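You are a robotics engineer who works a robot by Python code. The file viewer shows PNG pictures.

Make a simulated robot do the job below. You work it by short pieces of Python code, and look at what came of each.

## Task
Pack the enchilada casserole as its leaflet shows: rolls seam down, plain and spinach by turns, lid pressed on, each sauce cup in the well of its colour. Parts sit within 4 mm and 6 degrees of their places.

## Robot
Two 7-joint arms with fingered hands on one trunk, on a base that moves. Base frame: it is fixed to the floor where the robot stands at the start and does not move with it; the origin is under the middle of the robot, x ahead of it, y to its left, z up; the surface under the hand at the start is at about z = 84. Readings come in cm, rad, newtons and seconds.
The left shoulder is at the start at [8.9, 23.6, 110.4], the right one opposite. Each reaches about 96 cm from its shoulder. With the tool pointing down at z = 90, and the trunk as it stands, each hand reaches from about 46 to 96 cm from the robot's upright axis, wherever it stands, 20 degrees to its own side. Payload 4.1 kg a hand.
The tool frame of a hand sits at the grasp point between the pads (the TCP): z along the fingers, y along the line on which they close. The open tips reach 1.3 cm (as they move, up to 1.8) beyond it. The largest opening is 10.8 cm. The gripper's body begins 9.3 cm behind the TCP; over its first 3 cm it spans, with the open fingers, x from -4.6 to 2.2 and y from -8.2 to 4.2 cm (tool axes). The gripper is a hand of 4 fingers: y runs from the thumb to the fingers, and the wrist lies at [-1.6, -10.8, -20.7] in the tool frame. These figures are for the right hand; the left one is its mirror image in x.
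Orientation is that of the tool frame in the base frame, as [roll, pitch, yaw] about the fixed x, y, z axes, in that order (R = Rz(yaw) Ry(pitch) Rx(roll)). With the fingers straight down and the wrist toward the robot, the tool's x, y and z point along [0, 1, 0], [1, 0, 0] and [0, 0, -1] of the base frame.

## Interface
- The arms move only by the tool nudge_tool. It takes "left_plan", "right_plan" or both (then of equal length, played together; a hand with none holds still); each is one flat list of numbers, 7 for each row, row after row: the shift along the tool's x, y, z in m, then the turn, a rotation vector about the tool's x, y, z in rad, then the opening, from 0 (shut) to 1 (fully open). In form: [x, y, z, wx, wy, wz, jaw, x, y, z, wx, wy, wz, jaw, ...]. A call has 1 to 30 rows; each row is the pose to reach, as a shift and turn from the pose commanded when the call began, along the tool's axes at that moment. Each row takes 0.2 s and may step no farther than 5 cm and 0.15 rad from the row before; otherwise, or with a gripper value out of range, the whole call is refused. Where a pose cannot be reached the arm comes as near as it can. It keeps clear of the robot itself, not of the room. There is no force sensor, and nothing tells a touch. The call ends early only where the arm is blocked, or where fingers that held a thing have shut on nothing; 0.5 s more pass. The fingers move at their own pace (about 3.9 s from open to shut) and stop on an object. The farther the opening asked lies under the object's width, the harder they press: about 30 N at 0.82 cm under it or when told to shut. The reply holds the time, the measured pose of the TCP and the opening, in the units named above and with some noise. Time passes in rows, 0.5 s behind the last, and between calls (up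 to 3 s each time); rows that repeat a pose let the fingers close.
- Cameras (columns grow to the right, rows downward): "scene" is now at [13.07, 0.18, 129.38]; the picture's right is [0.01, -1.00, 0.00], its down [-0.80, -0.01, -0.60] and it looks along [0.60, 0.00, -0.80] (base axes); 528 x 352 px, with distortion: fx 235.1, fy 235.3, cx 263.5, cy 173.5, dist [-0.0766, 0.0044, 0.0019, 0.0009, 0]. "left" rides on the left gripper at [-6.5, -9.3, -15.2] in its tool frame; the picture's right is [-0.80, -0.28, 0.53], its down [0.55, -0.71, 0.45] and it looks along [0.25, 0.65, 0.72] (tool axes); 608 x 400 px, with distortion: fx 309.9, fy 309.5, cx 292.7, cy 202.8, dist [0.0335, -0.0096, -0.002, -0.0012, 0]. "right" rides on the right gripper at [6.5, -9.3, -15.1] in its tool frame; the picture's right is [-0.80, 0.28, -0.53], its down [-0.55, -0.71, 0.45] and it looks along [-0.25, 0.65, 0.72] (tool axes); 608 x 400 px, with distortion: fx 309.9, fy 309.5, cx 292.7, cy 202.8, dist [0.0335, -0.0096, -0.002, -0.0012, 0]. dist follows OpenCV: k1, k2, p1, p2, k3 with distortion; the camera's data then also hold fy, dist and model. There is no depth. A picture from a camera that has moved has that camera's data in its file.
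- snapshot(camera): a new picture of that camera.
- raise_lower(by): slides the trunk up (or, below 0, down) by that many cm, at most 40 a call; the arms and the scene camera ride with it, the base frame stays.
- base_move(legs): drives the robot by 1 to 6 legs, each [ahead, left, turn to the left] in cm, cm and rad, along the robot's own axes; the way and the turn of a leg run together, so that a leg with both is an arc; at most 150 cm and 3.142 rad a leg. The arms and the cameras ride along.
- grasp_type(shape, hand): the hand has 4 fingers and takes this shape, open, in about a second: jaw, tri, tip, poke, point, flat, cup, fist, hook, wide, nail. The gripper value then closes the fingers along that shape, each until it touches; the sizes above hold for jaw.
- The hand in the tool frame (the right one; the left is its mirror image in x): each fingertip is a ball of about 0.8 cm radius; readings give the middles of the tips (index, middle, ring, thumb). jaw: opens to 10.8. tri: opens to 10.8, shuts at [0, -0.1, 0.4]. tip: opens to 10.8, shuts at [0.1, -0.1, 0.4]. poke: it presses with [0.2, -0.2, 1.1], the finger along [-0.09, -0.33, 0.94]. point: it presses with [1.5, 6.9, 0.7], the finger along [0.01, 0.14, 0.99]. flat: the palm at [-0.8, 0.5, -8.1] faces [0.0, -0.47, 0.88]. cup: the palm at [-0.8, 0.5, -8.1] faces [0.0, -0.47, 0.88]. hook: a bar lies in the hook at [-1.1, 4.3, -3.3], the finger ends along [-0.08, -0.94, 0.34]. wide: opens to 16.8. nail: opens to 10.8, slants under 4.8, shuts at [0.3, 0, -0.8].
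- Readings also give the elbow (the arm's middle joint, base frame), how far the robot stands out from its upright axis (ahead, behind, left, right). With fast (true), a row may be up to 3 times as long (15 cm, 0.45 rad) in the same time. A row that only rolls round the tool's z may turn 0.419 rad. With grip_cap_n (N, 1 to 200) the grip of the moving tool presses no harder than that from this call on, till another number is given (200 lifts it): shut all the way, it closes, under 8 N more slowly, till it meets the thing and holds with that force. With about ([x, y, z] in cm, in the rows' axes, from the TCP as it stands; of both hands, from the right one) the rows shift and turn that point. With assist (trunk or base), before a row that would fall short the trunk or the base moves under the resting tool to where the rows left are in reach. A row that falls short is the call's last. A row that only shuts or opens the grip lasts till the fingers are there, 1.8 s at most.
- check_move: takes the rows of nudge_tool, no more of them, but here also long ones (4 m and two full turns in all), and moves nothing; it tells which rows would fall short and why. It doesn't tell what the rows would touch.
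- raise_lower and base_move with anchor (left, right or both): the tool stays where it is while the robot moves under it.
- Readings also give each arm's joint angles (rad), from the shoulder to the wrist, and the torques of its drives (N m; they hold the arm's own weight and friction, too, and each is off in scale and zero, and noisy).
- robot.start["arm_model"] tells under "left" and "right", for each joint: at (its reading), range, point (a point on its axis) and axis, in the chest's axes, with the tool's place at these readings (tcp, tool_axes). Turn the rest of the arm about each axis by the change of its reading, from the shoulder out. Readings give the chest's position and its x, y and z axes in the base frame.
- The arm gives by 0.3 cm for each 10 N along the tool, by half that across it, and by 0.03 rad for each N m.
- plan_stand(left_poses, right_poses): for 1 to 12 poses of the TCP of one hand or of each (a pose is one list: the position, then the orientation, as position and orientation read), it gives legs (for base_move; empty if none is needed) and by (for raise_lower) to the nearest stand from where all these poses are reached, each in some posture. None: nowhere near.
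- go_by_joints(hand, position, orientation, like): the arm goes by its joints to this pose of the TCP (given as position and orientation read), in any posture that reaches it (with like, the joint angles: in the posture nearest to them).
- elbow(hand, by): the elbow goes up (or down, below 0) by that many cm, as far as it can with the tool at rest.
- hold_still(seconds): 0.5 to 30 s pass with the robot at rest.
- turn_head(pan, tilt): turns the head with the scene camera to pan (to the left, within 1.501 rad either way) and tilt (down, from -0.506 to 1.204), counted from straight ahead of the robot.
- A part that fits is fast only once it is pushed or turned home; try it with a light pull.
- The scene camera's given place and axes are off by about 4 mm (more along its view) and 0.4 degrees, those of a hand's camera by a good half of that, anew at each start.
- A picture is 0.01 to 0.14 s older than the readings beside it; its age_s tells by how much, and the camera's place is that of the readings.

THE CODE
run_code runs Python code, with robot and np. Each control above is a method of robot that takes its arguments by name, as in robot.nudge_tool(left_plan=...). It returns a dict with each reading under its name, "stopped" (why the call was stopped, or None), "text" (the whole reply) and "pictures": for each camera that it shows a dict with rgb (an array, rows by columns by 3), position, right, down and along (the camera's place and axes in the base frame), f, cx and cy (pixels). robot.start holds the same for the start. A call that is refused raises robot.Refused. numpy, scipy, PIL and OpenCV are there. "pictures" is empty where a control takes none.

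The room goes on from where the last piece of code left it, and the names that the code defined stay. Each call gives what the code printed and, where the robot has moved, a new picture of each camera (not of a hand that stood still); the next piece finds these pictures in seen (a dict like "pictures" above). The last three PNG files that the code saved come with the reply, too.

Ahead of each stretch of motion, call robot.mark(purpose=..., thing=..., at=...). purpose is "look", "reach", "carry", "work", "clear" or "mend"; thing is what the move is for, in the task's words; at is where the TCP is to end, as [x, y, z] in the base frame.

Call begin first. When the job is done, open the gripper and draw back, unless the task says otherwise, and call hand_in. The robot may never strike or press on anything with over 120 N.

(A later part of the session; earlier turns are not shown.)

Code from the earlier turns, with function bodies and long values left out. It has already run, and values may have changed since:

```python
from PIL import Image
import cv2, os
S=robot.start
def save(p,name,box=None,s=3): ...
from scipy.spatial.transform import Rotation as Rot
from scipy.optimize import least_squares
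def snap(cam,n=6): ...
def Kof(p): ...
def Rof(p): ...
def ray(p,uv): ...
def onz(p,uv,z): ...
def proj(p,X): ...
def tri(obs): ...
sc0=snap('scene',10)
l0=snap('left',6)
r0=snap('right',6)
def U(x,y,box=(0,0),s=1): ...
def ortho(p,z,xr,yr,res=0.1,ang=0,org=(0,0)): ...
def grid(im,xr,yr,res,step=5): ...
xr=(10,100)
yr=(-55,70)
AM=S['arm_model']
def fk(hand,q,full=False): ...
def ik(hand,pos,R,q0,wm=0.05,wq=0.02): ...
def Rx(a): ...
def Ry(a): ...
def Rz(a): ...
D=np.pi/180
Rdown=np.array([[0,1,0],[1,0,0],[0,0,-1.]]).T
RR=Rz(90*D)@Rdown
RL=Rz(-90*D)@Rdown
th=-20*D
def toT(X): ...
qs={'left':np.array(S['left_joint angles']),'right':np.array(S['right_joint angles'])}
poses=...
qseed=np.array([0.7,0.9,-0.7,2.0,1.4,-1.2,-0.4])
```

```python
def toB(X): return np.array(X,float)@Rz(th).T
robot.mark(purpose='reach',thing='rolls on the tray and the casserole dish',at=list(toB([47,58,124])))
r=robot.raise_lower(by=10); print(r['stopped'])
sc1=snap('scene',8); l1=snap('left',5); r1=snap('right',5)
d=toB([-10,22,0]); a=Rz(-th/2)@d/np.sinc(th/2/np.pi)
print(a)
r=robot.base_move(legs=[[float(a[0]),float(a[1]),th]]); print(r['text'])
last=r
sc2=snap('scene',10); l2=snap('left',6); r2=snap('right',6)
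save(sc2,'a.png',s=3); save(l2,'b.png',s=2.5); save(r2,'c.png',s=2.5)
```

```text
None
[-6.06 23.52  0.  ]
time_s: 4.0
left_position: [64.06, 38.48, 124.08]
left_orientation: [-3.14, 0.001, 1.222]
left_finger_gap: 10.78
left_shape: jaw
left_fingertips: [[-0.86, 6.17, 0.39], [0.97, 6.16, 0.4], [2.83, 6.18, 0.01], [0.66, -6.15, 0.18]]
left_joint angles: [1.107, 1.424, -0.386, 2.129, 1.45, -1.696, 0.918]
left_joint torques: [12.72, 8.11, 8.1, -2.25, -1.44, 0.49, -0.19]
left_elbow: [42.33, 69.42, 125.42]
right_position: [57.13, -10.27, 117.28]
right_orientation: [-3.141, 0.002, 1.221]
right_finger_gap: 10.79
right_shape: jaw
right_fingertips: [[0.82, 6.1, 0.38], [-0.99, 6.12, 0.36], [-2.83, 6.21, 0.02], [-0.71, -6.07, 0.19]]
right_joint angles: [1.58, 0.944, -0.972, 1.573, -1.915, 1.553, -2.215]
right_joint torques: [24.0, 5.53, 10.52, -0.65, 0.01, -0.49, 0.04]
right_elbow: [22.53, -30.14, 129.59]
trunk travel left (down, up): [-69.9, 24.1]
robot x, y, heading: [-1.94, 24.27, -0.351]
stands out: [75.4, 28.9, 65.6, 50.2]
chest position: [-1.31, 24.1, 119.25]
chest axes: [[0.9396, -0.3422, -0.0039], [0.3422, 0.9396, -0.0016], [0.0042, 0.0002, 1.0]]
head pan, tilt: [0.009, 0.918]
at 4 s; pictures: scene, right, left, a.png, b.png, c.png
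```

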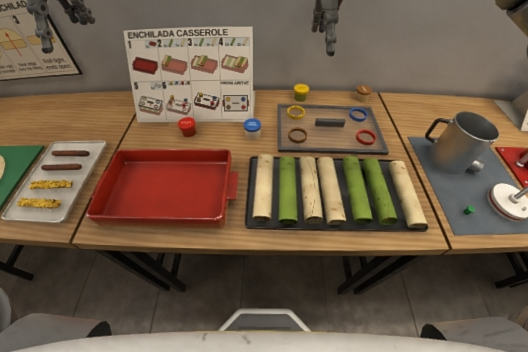

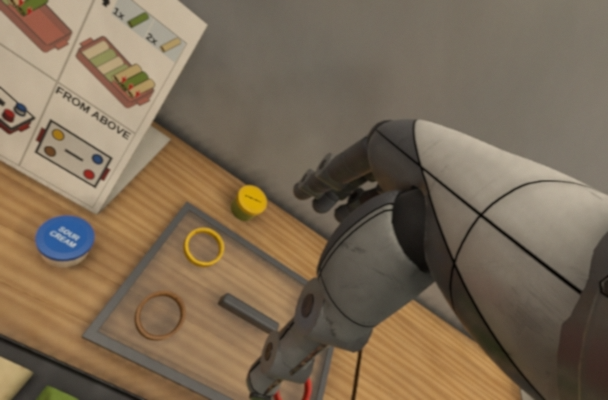

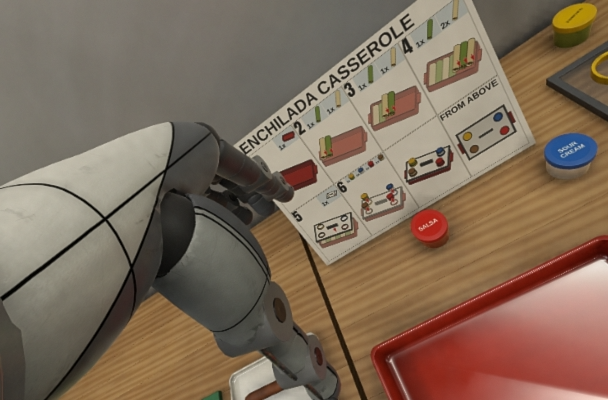

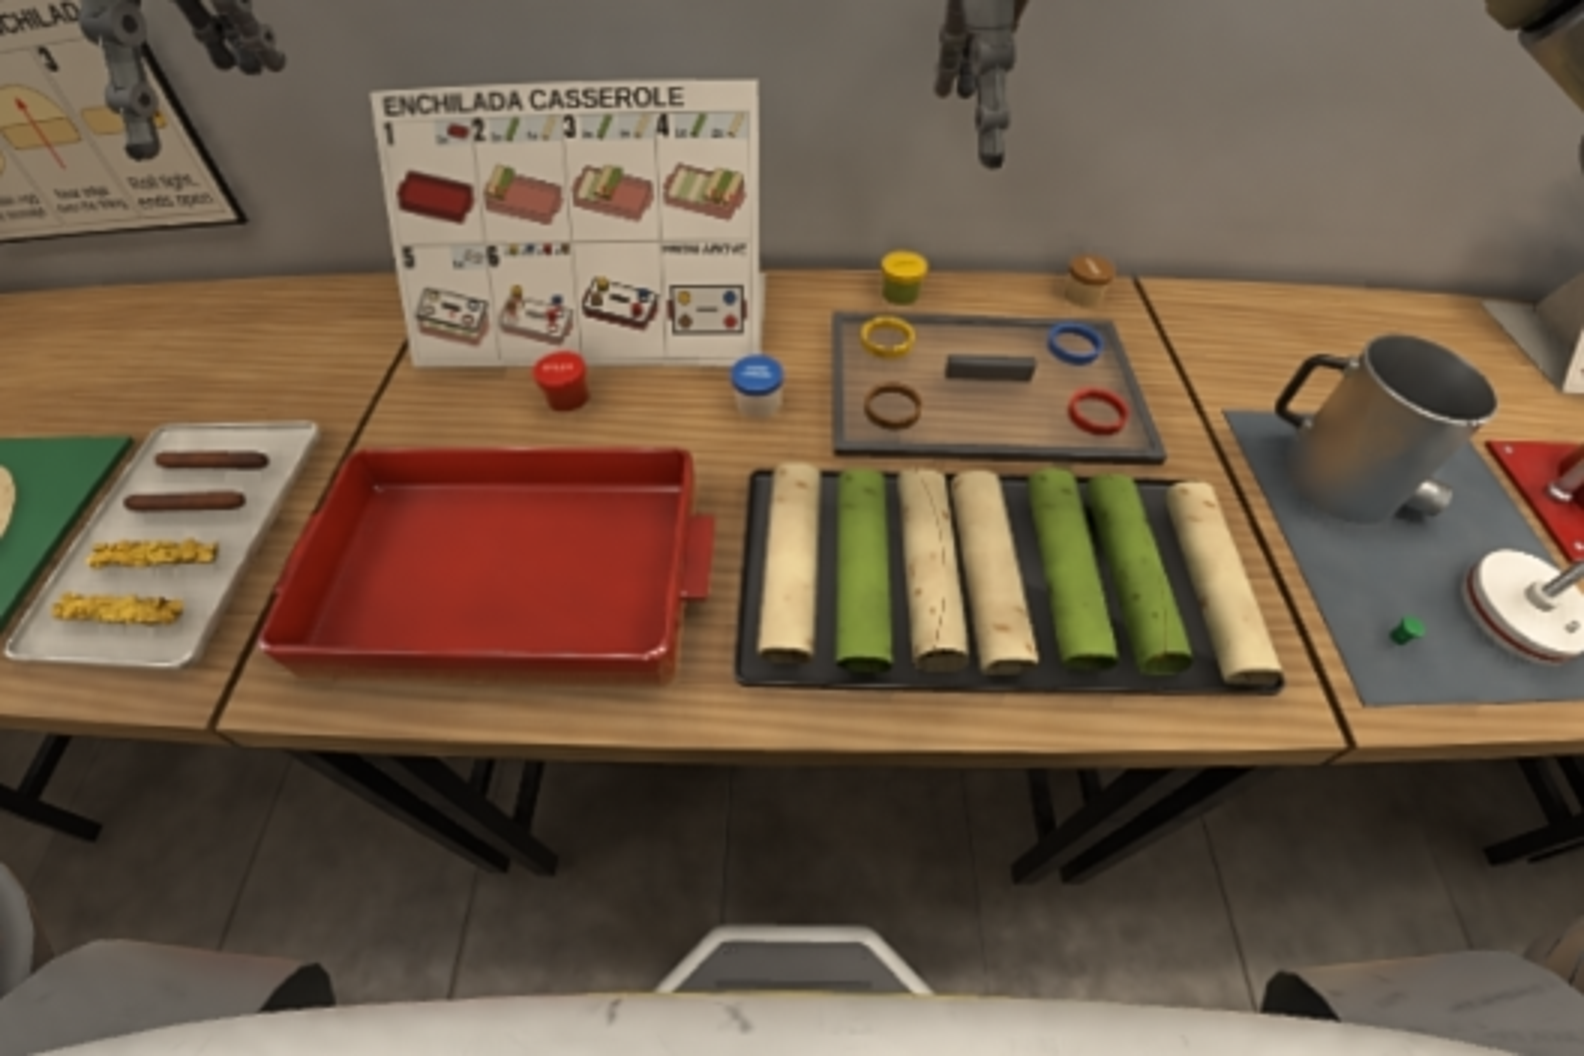

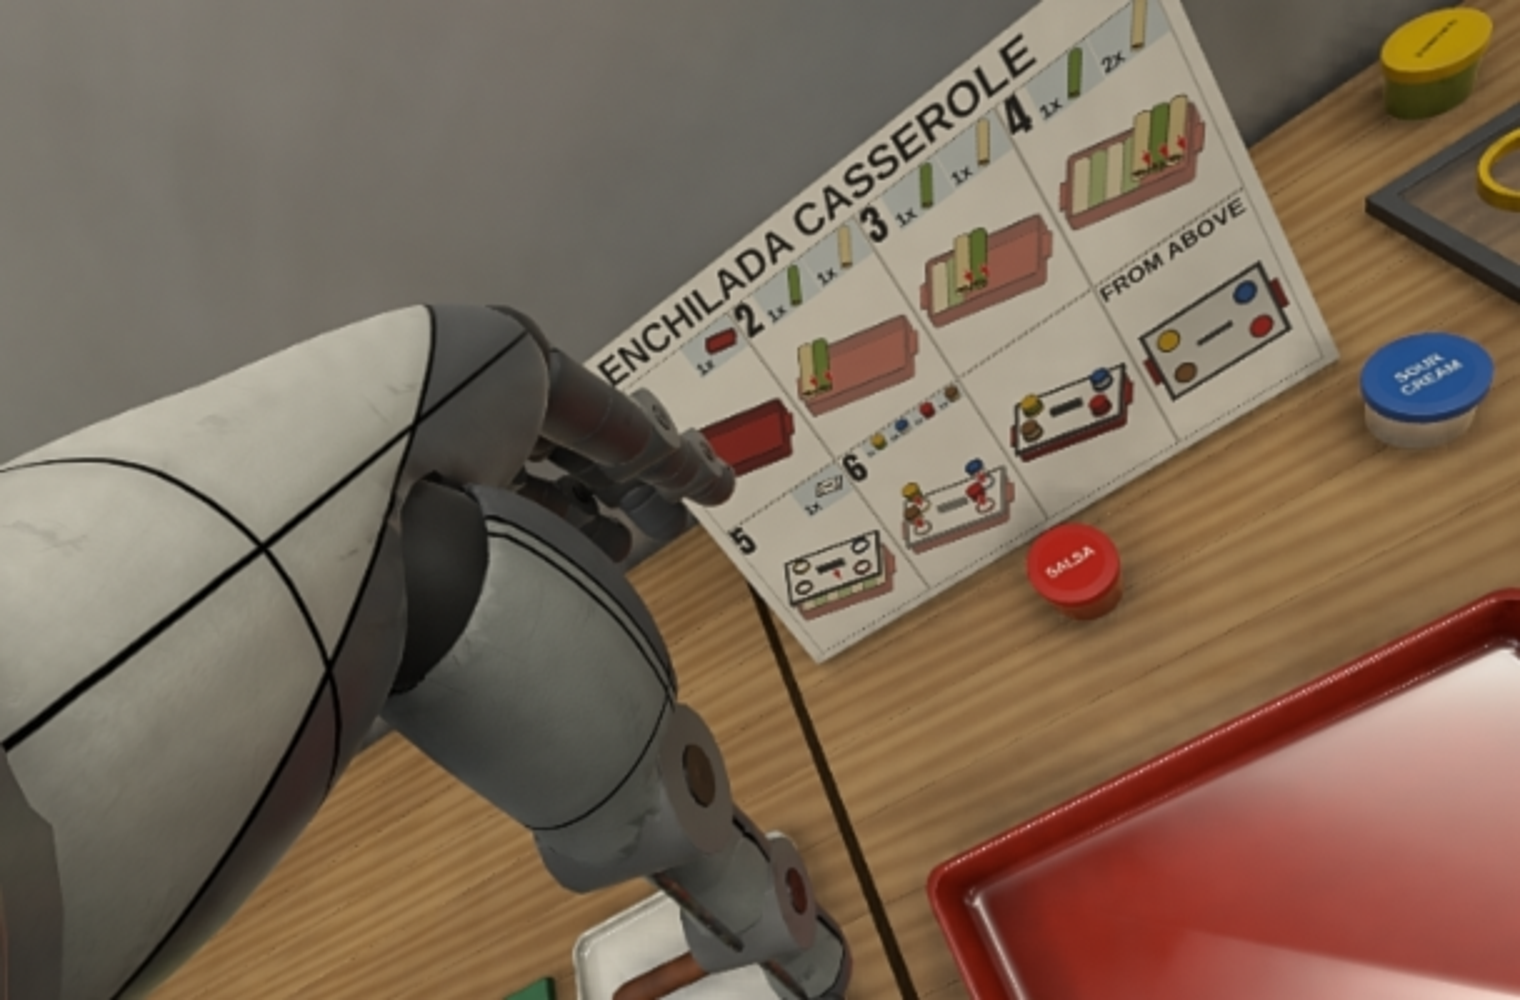

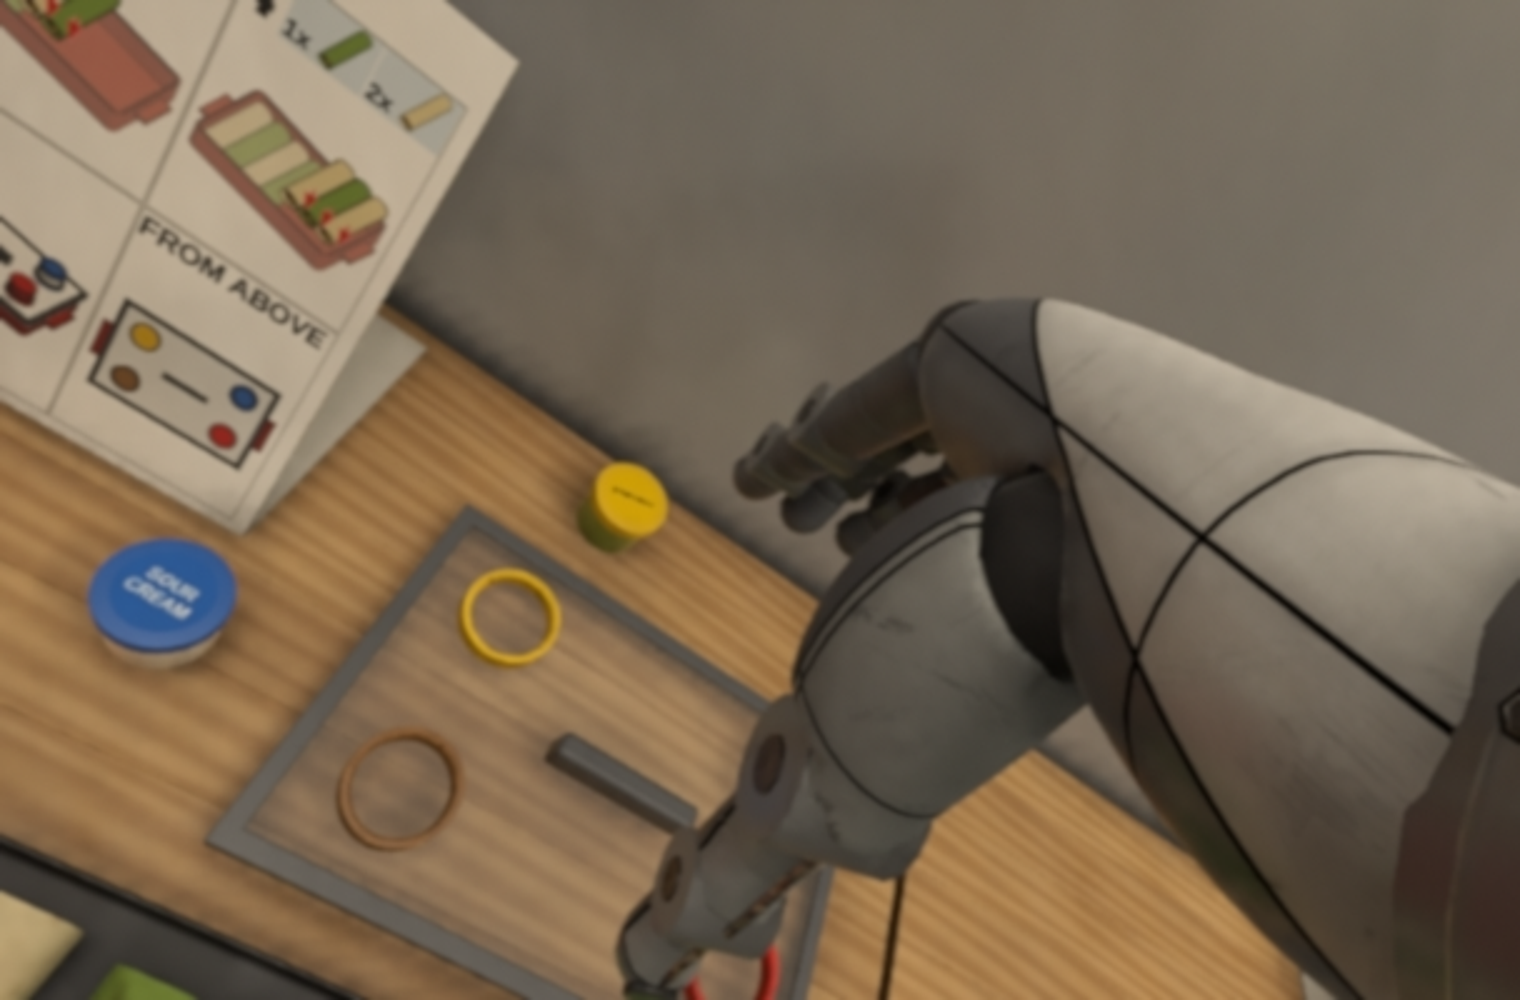

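```python
RAW={}
def reg(name,p,cam,stand):
    q=dict(p)
    for k in ['position','right','down','along']: q[k]=toT(p[k])
    q['cam']=cam;q['stand']=stand;q['name']=name
    RAW[name]=q; return q
for n,p,c,s in [('sc0',sc0,'scene',0),('sc1',sc1,'scene',0),('sc2',sc2,'scene',1),('l0',l0,'left',0),('l1',l1,'left',0),('l2',l2,'left',1),('r0',r0,'right',0),('r1',r1,'right',0),('r2',r2,'right',1)]: reg(n,p,c,s)
print(np.array([robot.snapshot(camera='left')['pictures']['left']['position'] for i in range(4)]))
LL=tri([(RAW['sc2'],U(413,366,s=3)),(RAW['l2'],U(821,662,s=2.5)),(RAW['l0'],U(358,788,(220,0),4))]);print(LL)
LR=tri([(RAW['r2'],U(242,535,s=2.5)),(RAW['l2'],U(1338,358,s=2.5)),(RAW['l0'],U(1472,435,(220,0),4)),(RAW['r0'],U(385,886,(0,0),4))]);print(LR)
TR=tri([(RAW['r2'],U(520,62,s=2.5)),(RAW['sc2'],U(758,79,s=3)),(RAW['r0'],U(731,28,s=2.5))]);print(TR)
TL=tri([(RAW['l0'],U(570,105,s=2.5)),(RAW['sc2'],U(371,92,s=3))]);print(TL)
def plane_rect(p,O,ex,ey,w,h,res):
    X,Y=np.meshgrid(np.arange(0,w,res),np.arange(0,h,res))
    uv=proj(p,O+X.reshape(-1,1)*ex+Y.reshape(-1,1)*ey).reshape(X.shape+(2,)).astype(np.float32)
    return cv2.remap(p['rgb'],uv[...,0],uv[...,1],cv2.INTER_CUBIC),uv
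lex=LR[0]-LL[0]; lw=np.linalg.norm(lex); lex/=lw
ley=(LL[0]+LR[0]-TL[0]-TR[0])/2; ley-=lex*(ley@lex); lh=np.linalg.norm(ley); ley/=lh
lO=LL[0]-ley*lh
ims=[plane_rect(RAW[n],lO,lex,ley,lw,lh,0.08)[0] for n in RAW]
Image.fromarray(np.vstack([np.hstack(ims[i:i+3]) for i in (0,3,6)])).save('a.png')
save(l1,'b.png',s=2.5)
```

```text
[[ 53.24  35.53 139.14]
 [ 53.24  35.53 139.14]
 [ 53.24  35.53 139.14]
 [ 53.24  35.53 139.14]]
(array([67.18, 68.2 , 85.19]), [array([ 0.1, -0.1]), array([-0.2,  0.8]), array([ 0.3, -0.6])])
(array([68.01, 26.67, 83.7 ]), [array([-1.5,  1. ]), array([-1.4, -0.5]), array([-0.9, -1.6]), array([-0.4,  2.4])])
(array([ 83.14,  26.46, 110.4 ]), [array([-1.4, -1.7]), array([0.4, 0.4]), array([0.9, 0.2])])
(array([ 81.13,  67.66, 111.02]), [array([-0.2, -1.1]), array([-0.1,  0.5])])
at 4 s; pictures: a.png, b.png
```

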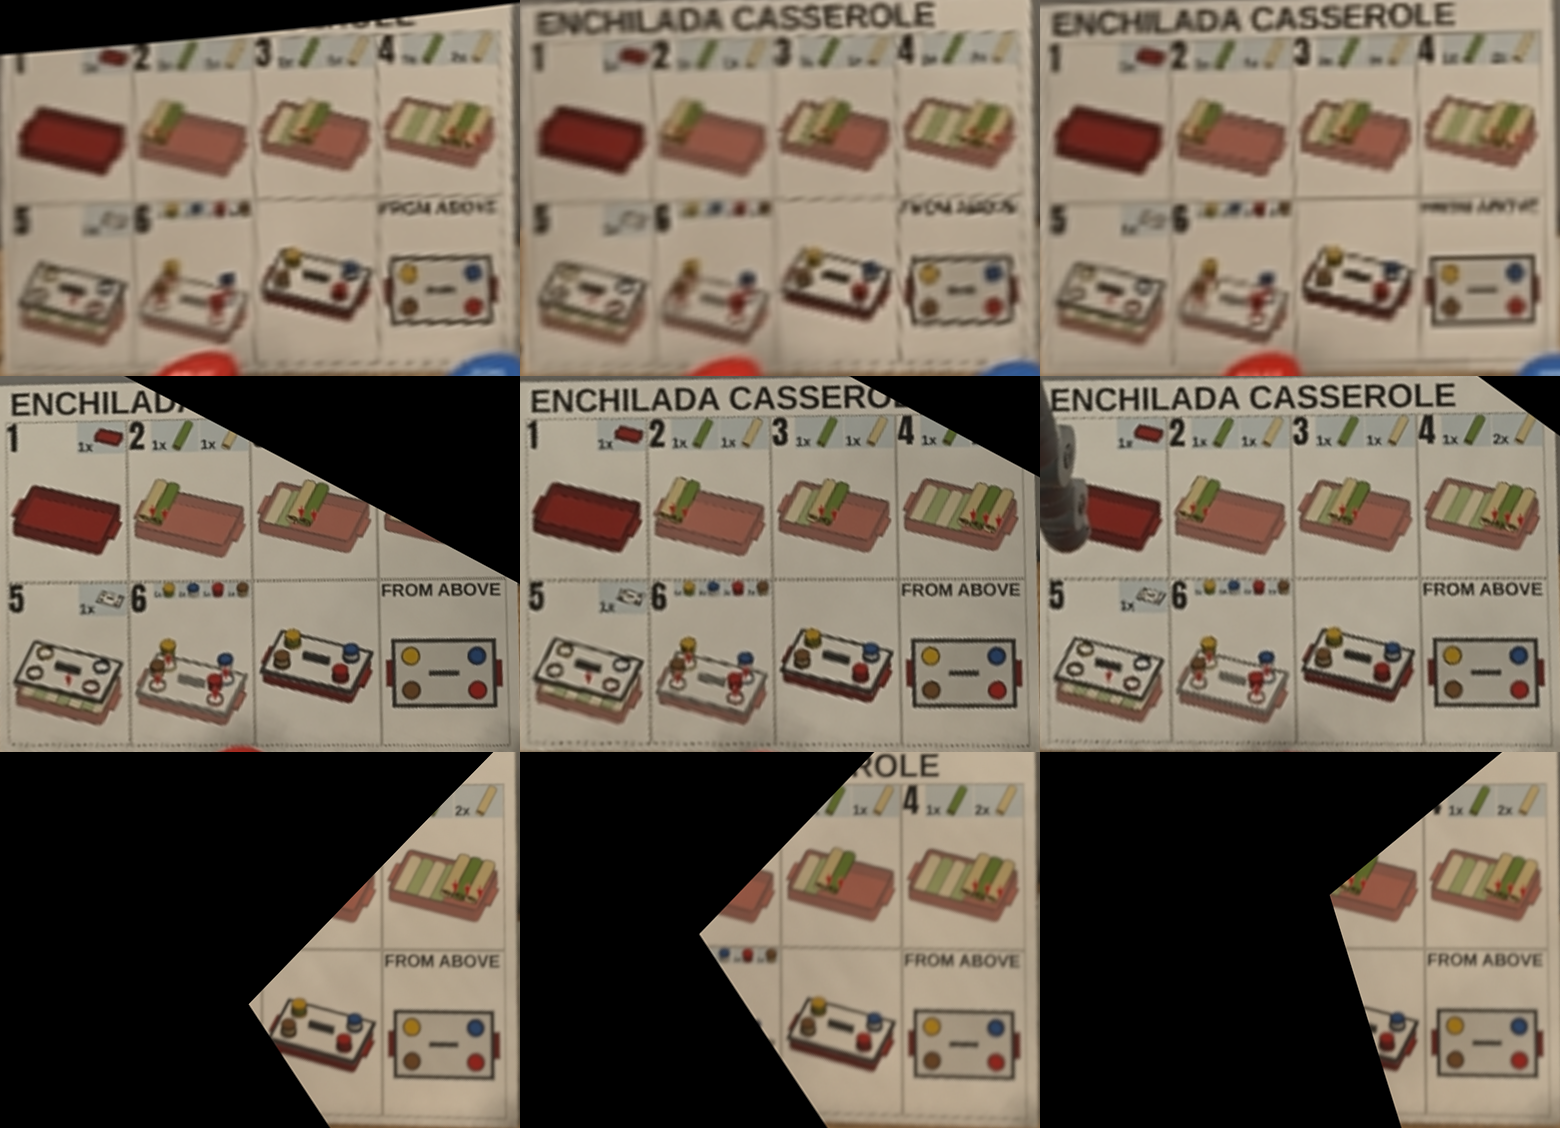

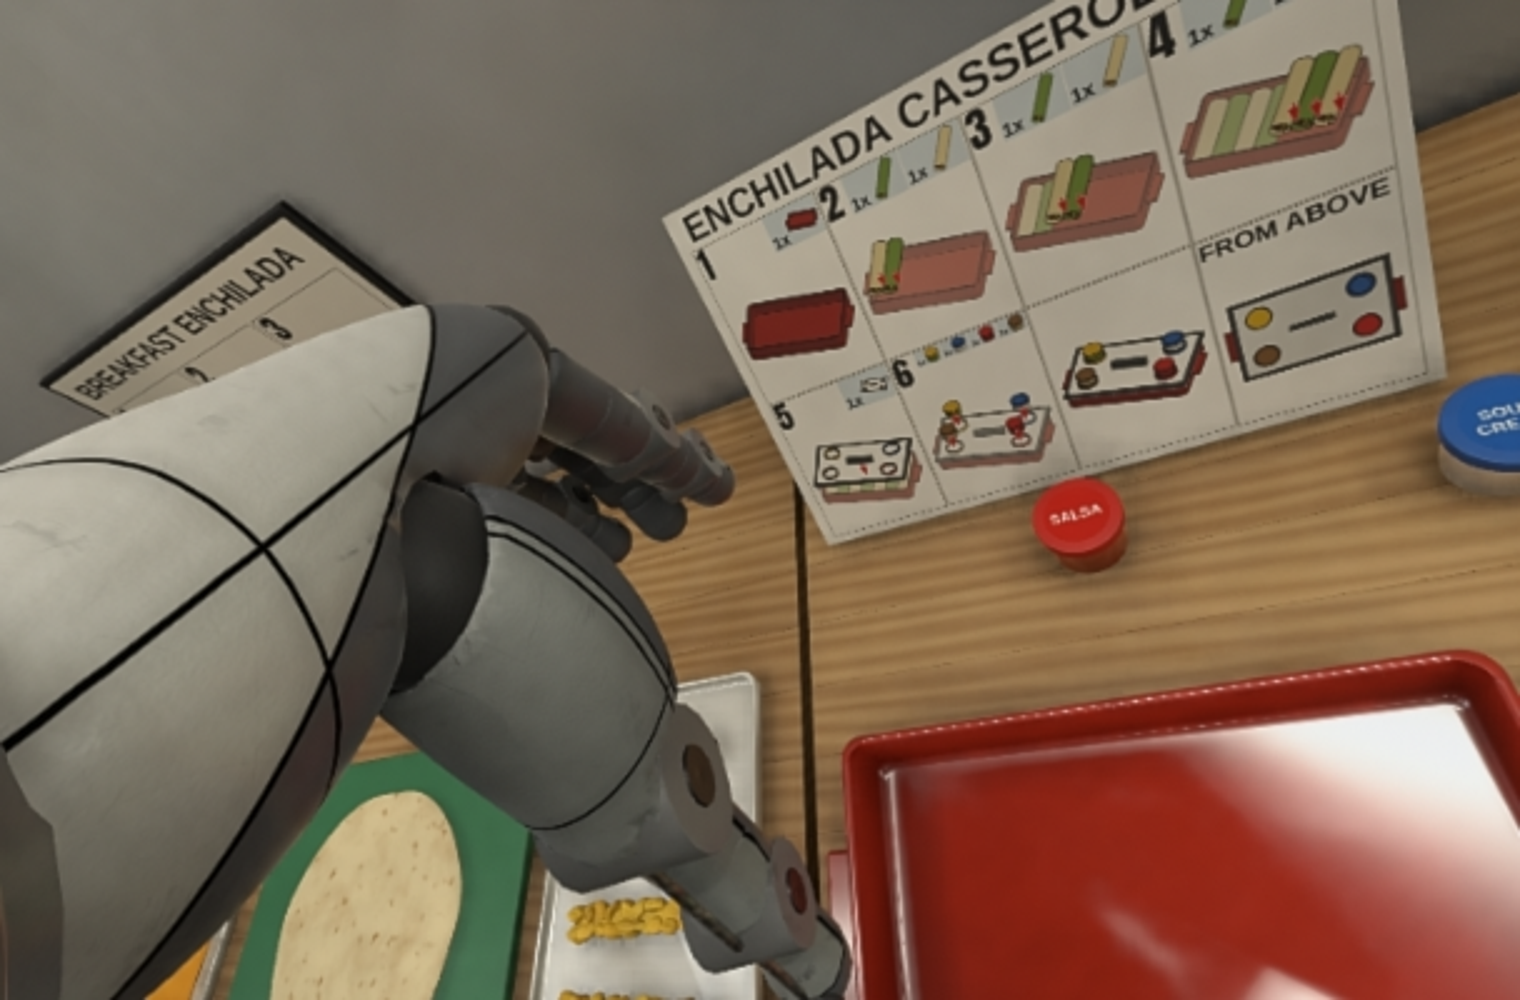

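```python
from scipy import ndimage as ndi
MC={c:np.zeros(6) for c in ['scene','left','right']}; SC={0:np.zeros(3),1:np.zeros(3)}; PC={}
def rv(w): return cv2.Rodrigues(np.array(w,float))[0]
def corr(p,mc=None,sc=None,pc=None):
    if isinstance(p,str): p=RAW[p]
    mc=MC[p['cam']] if mc is None else mc
    sc=SC.get(p['stand'],np.zeros(3)) if sc is None else sc
    pc=PC.get(p['name'],np.zeros(6)) if pc is None else pc
    R=Rof(p); m=mc+pc
    pos=p['position']+m[:3]@R; R=rv(m[3:]).T@R
    Z=Rz(sc[2]); pos=Z@pos+[sc[0],sc[1],0]; R=R@Z.T
    q=dict(p); q['position']=pos; q['right'],q['down'],q['along']=R
    return q
def patch(p,X,ex,ey,half,res,blur):
    im,uv=plane_rect(p,X-half*ex-half*ey,ex,ey,2*half+res/2,2*half+res/2,res)
    H,W=p['rgb'].shape[:2]
    ok=(uv[...,0]>0)&(uv[...,0]<W-1)&(uv[...,1]>0)&(uv[...,1]<H-1)
    return cv2.GaussianBlur(im.astype(np.float32),(0,0),blur),ok
def match(X,ex,ey,ref,names,half=2.0,srch=1.2,res=0.08,thr=0.88):
    out={}
    bl={'scene':0.8,'left':2.0,'right':1.2}
    T,ok=patch(corr(ref),X,ex,ey,half,res,bl[RAW[ref]['cam']])
    if not ok.all(): return out
    k=int(round(srch/res))
    for n in names:
        p=corr(n); I,ok=patch(p,X,ex,ey,half+k*res,res,bl[p['cam']])
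        if not ok[k//2:-k//2,k//2:-k//2].all(): continue
        c=cv2.matchTemplate(I,T,cv2.TM_CCOEFF_NORMED); j,i=np.unravel_index(c.argmax(),c.shape)
        if c[j,i]<thr or min(i,j)==0 or i==c.shape[1]-1 or j==c.shape[0]-1: continue
        g=np.array([c[j,i+1]-c[j,i-1],c[j+1,i]-c[j-1,i]])/2
        hxy=(c[j+1,i+1]+c[j-1,i-1]-c[j+1,i-1]-c[j-1,i+1])/4
        Hh=np.array([[c[j,i+1]+c[j,i-1]-2*c[j,i],hxy],[hxy,c[j+1,i]+c[j-1,i]-2*c[j,i]]])
        ev=np.linalg.eigvalsh(-Hh)
        if ev[0]<0.15*ev[1]: continue
        dd=-np.linalg.solve(Hh,g)
        out[n]=proj(p,X+ex*(i+dd[0]-k)*res+ey*(j+dd[1]-k)*res)[0]
    return out
EU=np.array([1.,0,0]);EV=np.array([0,1.,0]);EZ=np.array([0,0,1.])
FE=[]
for a in np.arange(2.5,lw-2,3.0):
    for b in np.arange(2.5,lh-2.2,3.0):
        FE.append((lO+a*lex+b*ley,lex,ley,'l2' if a>8 else 'l1',2.0,'leaf'))
def addh(ref,uv,z,half,g='free'): FE.append((onz(corr(ref),uv,z),EU,EV,ref,half,g))
addh('l1',U(1078,513,s=2.5),88.7,1.92); addh('r2',U(163,592,s=2.5),88.7,2.4); addh('r2',U(632,498,s=2.5),88.7,2.64)
addh('r2',U(511,616,s=2.5),86,3.2); addh('r2',U(400,789,s=2.5),86,3.2); addh('r2',U(468,512,s=2.5),85,2);addh('r2',U(215,838,s=2.5),85,2)
addh('sc0',U(1167,380,s=3),86,3.2); addh('sc0',U(1160,468,s=3),86,3.2); addh('sc0',U(1225,548,s=3),85,2); addh('sc0',U(1230,370,s=3),85,2)
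for uv in [(110,355),(185,372),(62,392),(135,414),(160,316),(235,332),(203,284),(272,302)]: addh('sc0',U(*uv,s=3),85.6,2)
for uv in [(1268,903),(575,648),(112,533),(118,463)]: addh('sc0',U(*uv,s=3),84.8,2)
addh('sc0',U(1497,890,s=3),86,2); addh('sc0',U(1343,517,s=3),84.5,2);addh('sc0',U(885,690,s=3),88,1.6);addh('sc0',U(1245,620,s=3),88,1.6)
def tracks(names):
    TRK=[]
    for X,ex,ey,ref,half,g in FE:
        o=match(X,ex,ey,ref,names,half)
        if len(o)>=3: TRK.append((g,o))
    return TRK
TRK=tracks(list(RAW)); print(len(TRK),{n:sum(n in o for g,o in TRK) for n in RAW})
def BA(TRK,names,cur=1,ps=0.04,rs=0.0012):
    cams=list(MC); sts=[s for s in SC if s!=cur]
    idx={n:[i for i,(g,o) in enumerate(TRK) if n in o] for n in names}
    names=[n for n in names if idx[n]]
    uvs={n:np.array([TRK[i][1][n] for i in idx[n]]) for n in names}
    dl={n:ray(RAW[n],uvs[n])@Rof(RAW[n]).T for n in names}
    leaf=np.array([g=='leaf' for g,o in TRK])
    sig=np.r_[[.4,.4,.7,.007,.007,.007],[.22,.22,.35,.004,.004,.004]*2,[.3,.3,.004]*len(sts),([ps]*3+[rs]*3)*len(names)]
    def un(x):
        x=x*sig
        mc={c:x[6*i:6*i+6] for i,c in enumerate(cams)}; sc={s:x[18+3*i:21+3*i] for i,s in enumerate(sts)}; sc[cur]=np.zeros(3)
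        o=18+3*len(sts); pc={n:x[o+6*i:o+6*i+6] for i,n in enumerate(names)}
        return mc,sc,pc
    def f(x,full=False):
        mc,sc,pc=un(x); A=np.zeros((len(TRK),3,3)); b=np.zeros((len(TRK),3)); Ps={}
        for n in names:
            p=corr(n,mc[RAW[n]['cam']],sc[RAW[n]['stand']],pc[n]); Ps[n]=p
            d=dl[n]@Rof(p); M=(np.eye(3)-d[:,:,None]*d[:,None,:])*(0.3 if p['cam']=='scene' else 1)
            A[idx[n]]+=M; b[idx[n]]+=M@p['position']
        X=np.linalg.solve(A,b[...,None])[...,0]
        res={n:proj(Ps[n],X[idx[n]])-uvs[n] for n in names}
        if full: return X,res
        e=np.concatenate([res[n].ravel() for n in names])/0.25
        e=np.sign(e)*np.sqrt(2*np.log1p(e*e/2))
        Y=X[leaf]-X[leaf].mean(0); nn=np.linalg.svd(Y,full_matrices=False)[2][2]; nn*=np.sign(nn[0])
        pl=Y@nn/0.1; pl=np.sign(pl)*np.sqrt(2*np.log1p(pl*pl/2))
        return np.r_[e,pl,x]
    r=least_squares(f,np.zeros(len(sig)),max_nfev=40)
    mc,sc,pc=un(r.x); MC.update(mc);SC.update(sc);PC.update(pc)
    X,res=f(r.x,True)
    sd=np.sqrt(np.diag(np.linalg.inv(r.jac.T@r.jac)))*sig
    for i,c in enumerate(cams): print(c,MC[c][:3],MC[c][3:]/D,'+-',sd[6*i:6*i+3],sd[6*i+3:6*i+6]/D)
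    print({s:SC[s]*[1,1,1/D] for s in SC}); print({n:round(float(np.median(np.linalg.norm(res[n],axis=1))),2) for n in names})
    return X
X=BA(TRK,list(RAW))
for (g,o),x in zip(TRK,X):
    if g!='leaf': print(x,list(o))
```

```text
113 {'sc0': 90, 'sc1': 109, 'sc2': 109, 'l0': 68, 'l1': 91, 'l2': 96, 'r0': 24, 'r1': 40, 'r2': 24}
scene [0.04 0.19 0.19] [ 0.   -0.01  0.16] +- [0.2  0.21 0.25] [0.14 0.15 0.14]
left [-0.02 -0.13 -0.09] [0.11 0.06 0.  ] +- [0.17 0.16 0.23] [0.14 0.14 0.13]
right [-0.09  0.02 -0.06] [-0.03 -0.16 -0.14] +- [0.16 0.16 0.23] [0.14 0.14 0.14]
{0: array([ 0.06, -0.1 , -0.01]), 1: array([0., 0., 0.])}
{'sc0': 0.06, 'sc1': 0.05, 'sc2': 0.06, 'l0': 0.05, 'l1': 0.04, 'l2': 0.04, 'r0': 0.08, 'r1': 0.08, 'r2': 0.08}
[62.58 48.17 88.59] ['l0', 'l1', 'l2']
[82.59  8.49 88.42] ['sc0', 'sc1', 'sc2', 'r0', 'r1', 'r2']
[76.77 17.27 84.5 ] ['sc0', 'sc1', 'sc2', 'l2', 'r0', 'r1', 'r2']
[ 70.66 -11.12  85.95] ['sc0', 'sc1', 'sc2']
[ 53.57 -16.88  84.4 ] ['sc0', 'sc1', 'sc2']
[ 75.79 -17.37  85.16] ['sc0', 'sc1', 'sc2']
[39.94 80.51 85.33] ['sc0', 'sc1', 'sc2']
[28.05 26.63 84.75] ['sc0', 'sc1', 'sc2']
[22.87 71.39 83.89] ['sc0', 'sc1', 'sc2']
[28.51 76.62 84.99] ['sc0', 'sc1', 'sc2']
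[ 31.89 -33.06  85.84] ['sc0', 'sc1', 'sc2']
[ 61.03 -27.14  84.06] ['sc0', 'sc1', 'sc2']
[31.9   5.46 86.51] ['sc0', 'sc1', 'sc2']
at 4 s; pictures: none, as the robot has not moved
```

```python
def top(n,z,xr,yr,res=0.04,step=2): return grid(ortho(corr(n),z,xr,yr,res),xr,yr,res,step)
def out(name,im): Image.fromarray(im).save(name)
out('a.png',np.vstack([top(n,86,(26,52),(-21,28),0.035) for n in ['sc0','sc2']]))
out('b.png',np.vstack([np.hstack([top(n,89.4,(25,53),(30,70),0.05) for n in ns]) for ns in (['sc0','sc2'],['l0','l1'])]))
save(sc2,'c.png',(240,145,435,235),8)
```

```text
at 4 s; pictures: a.png, b.png, c.png
```

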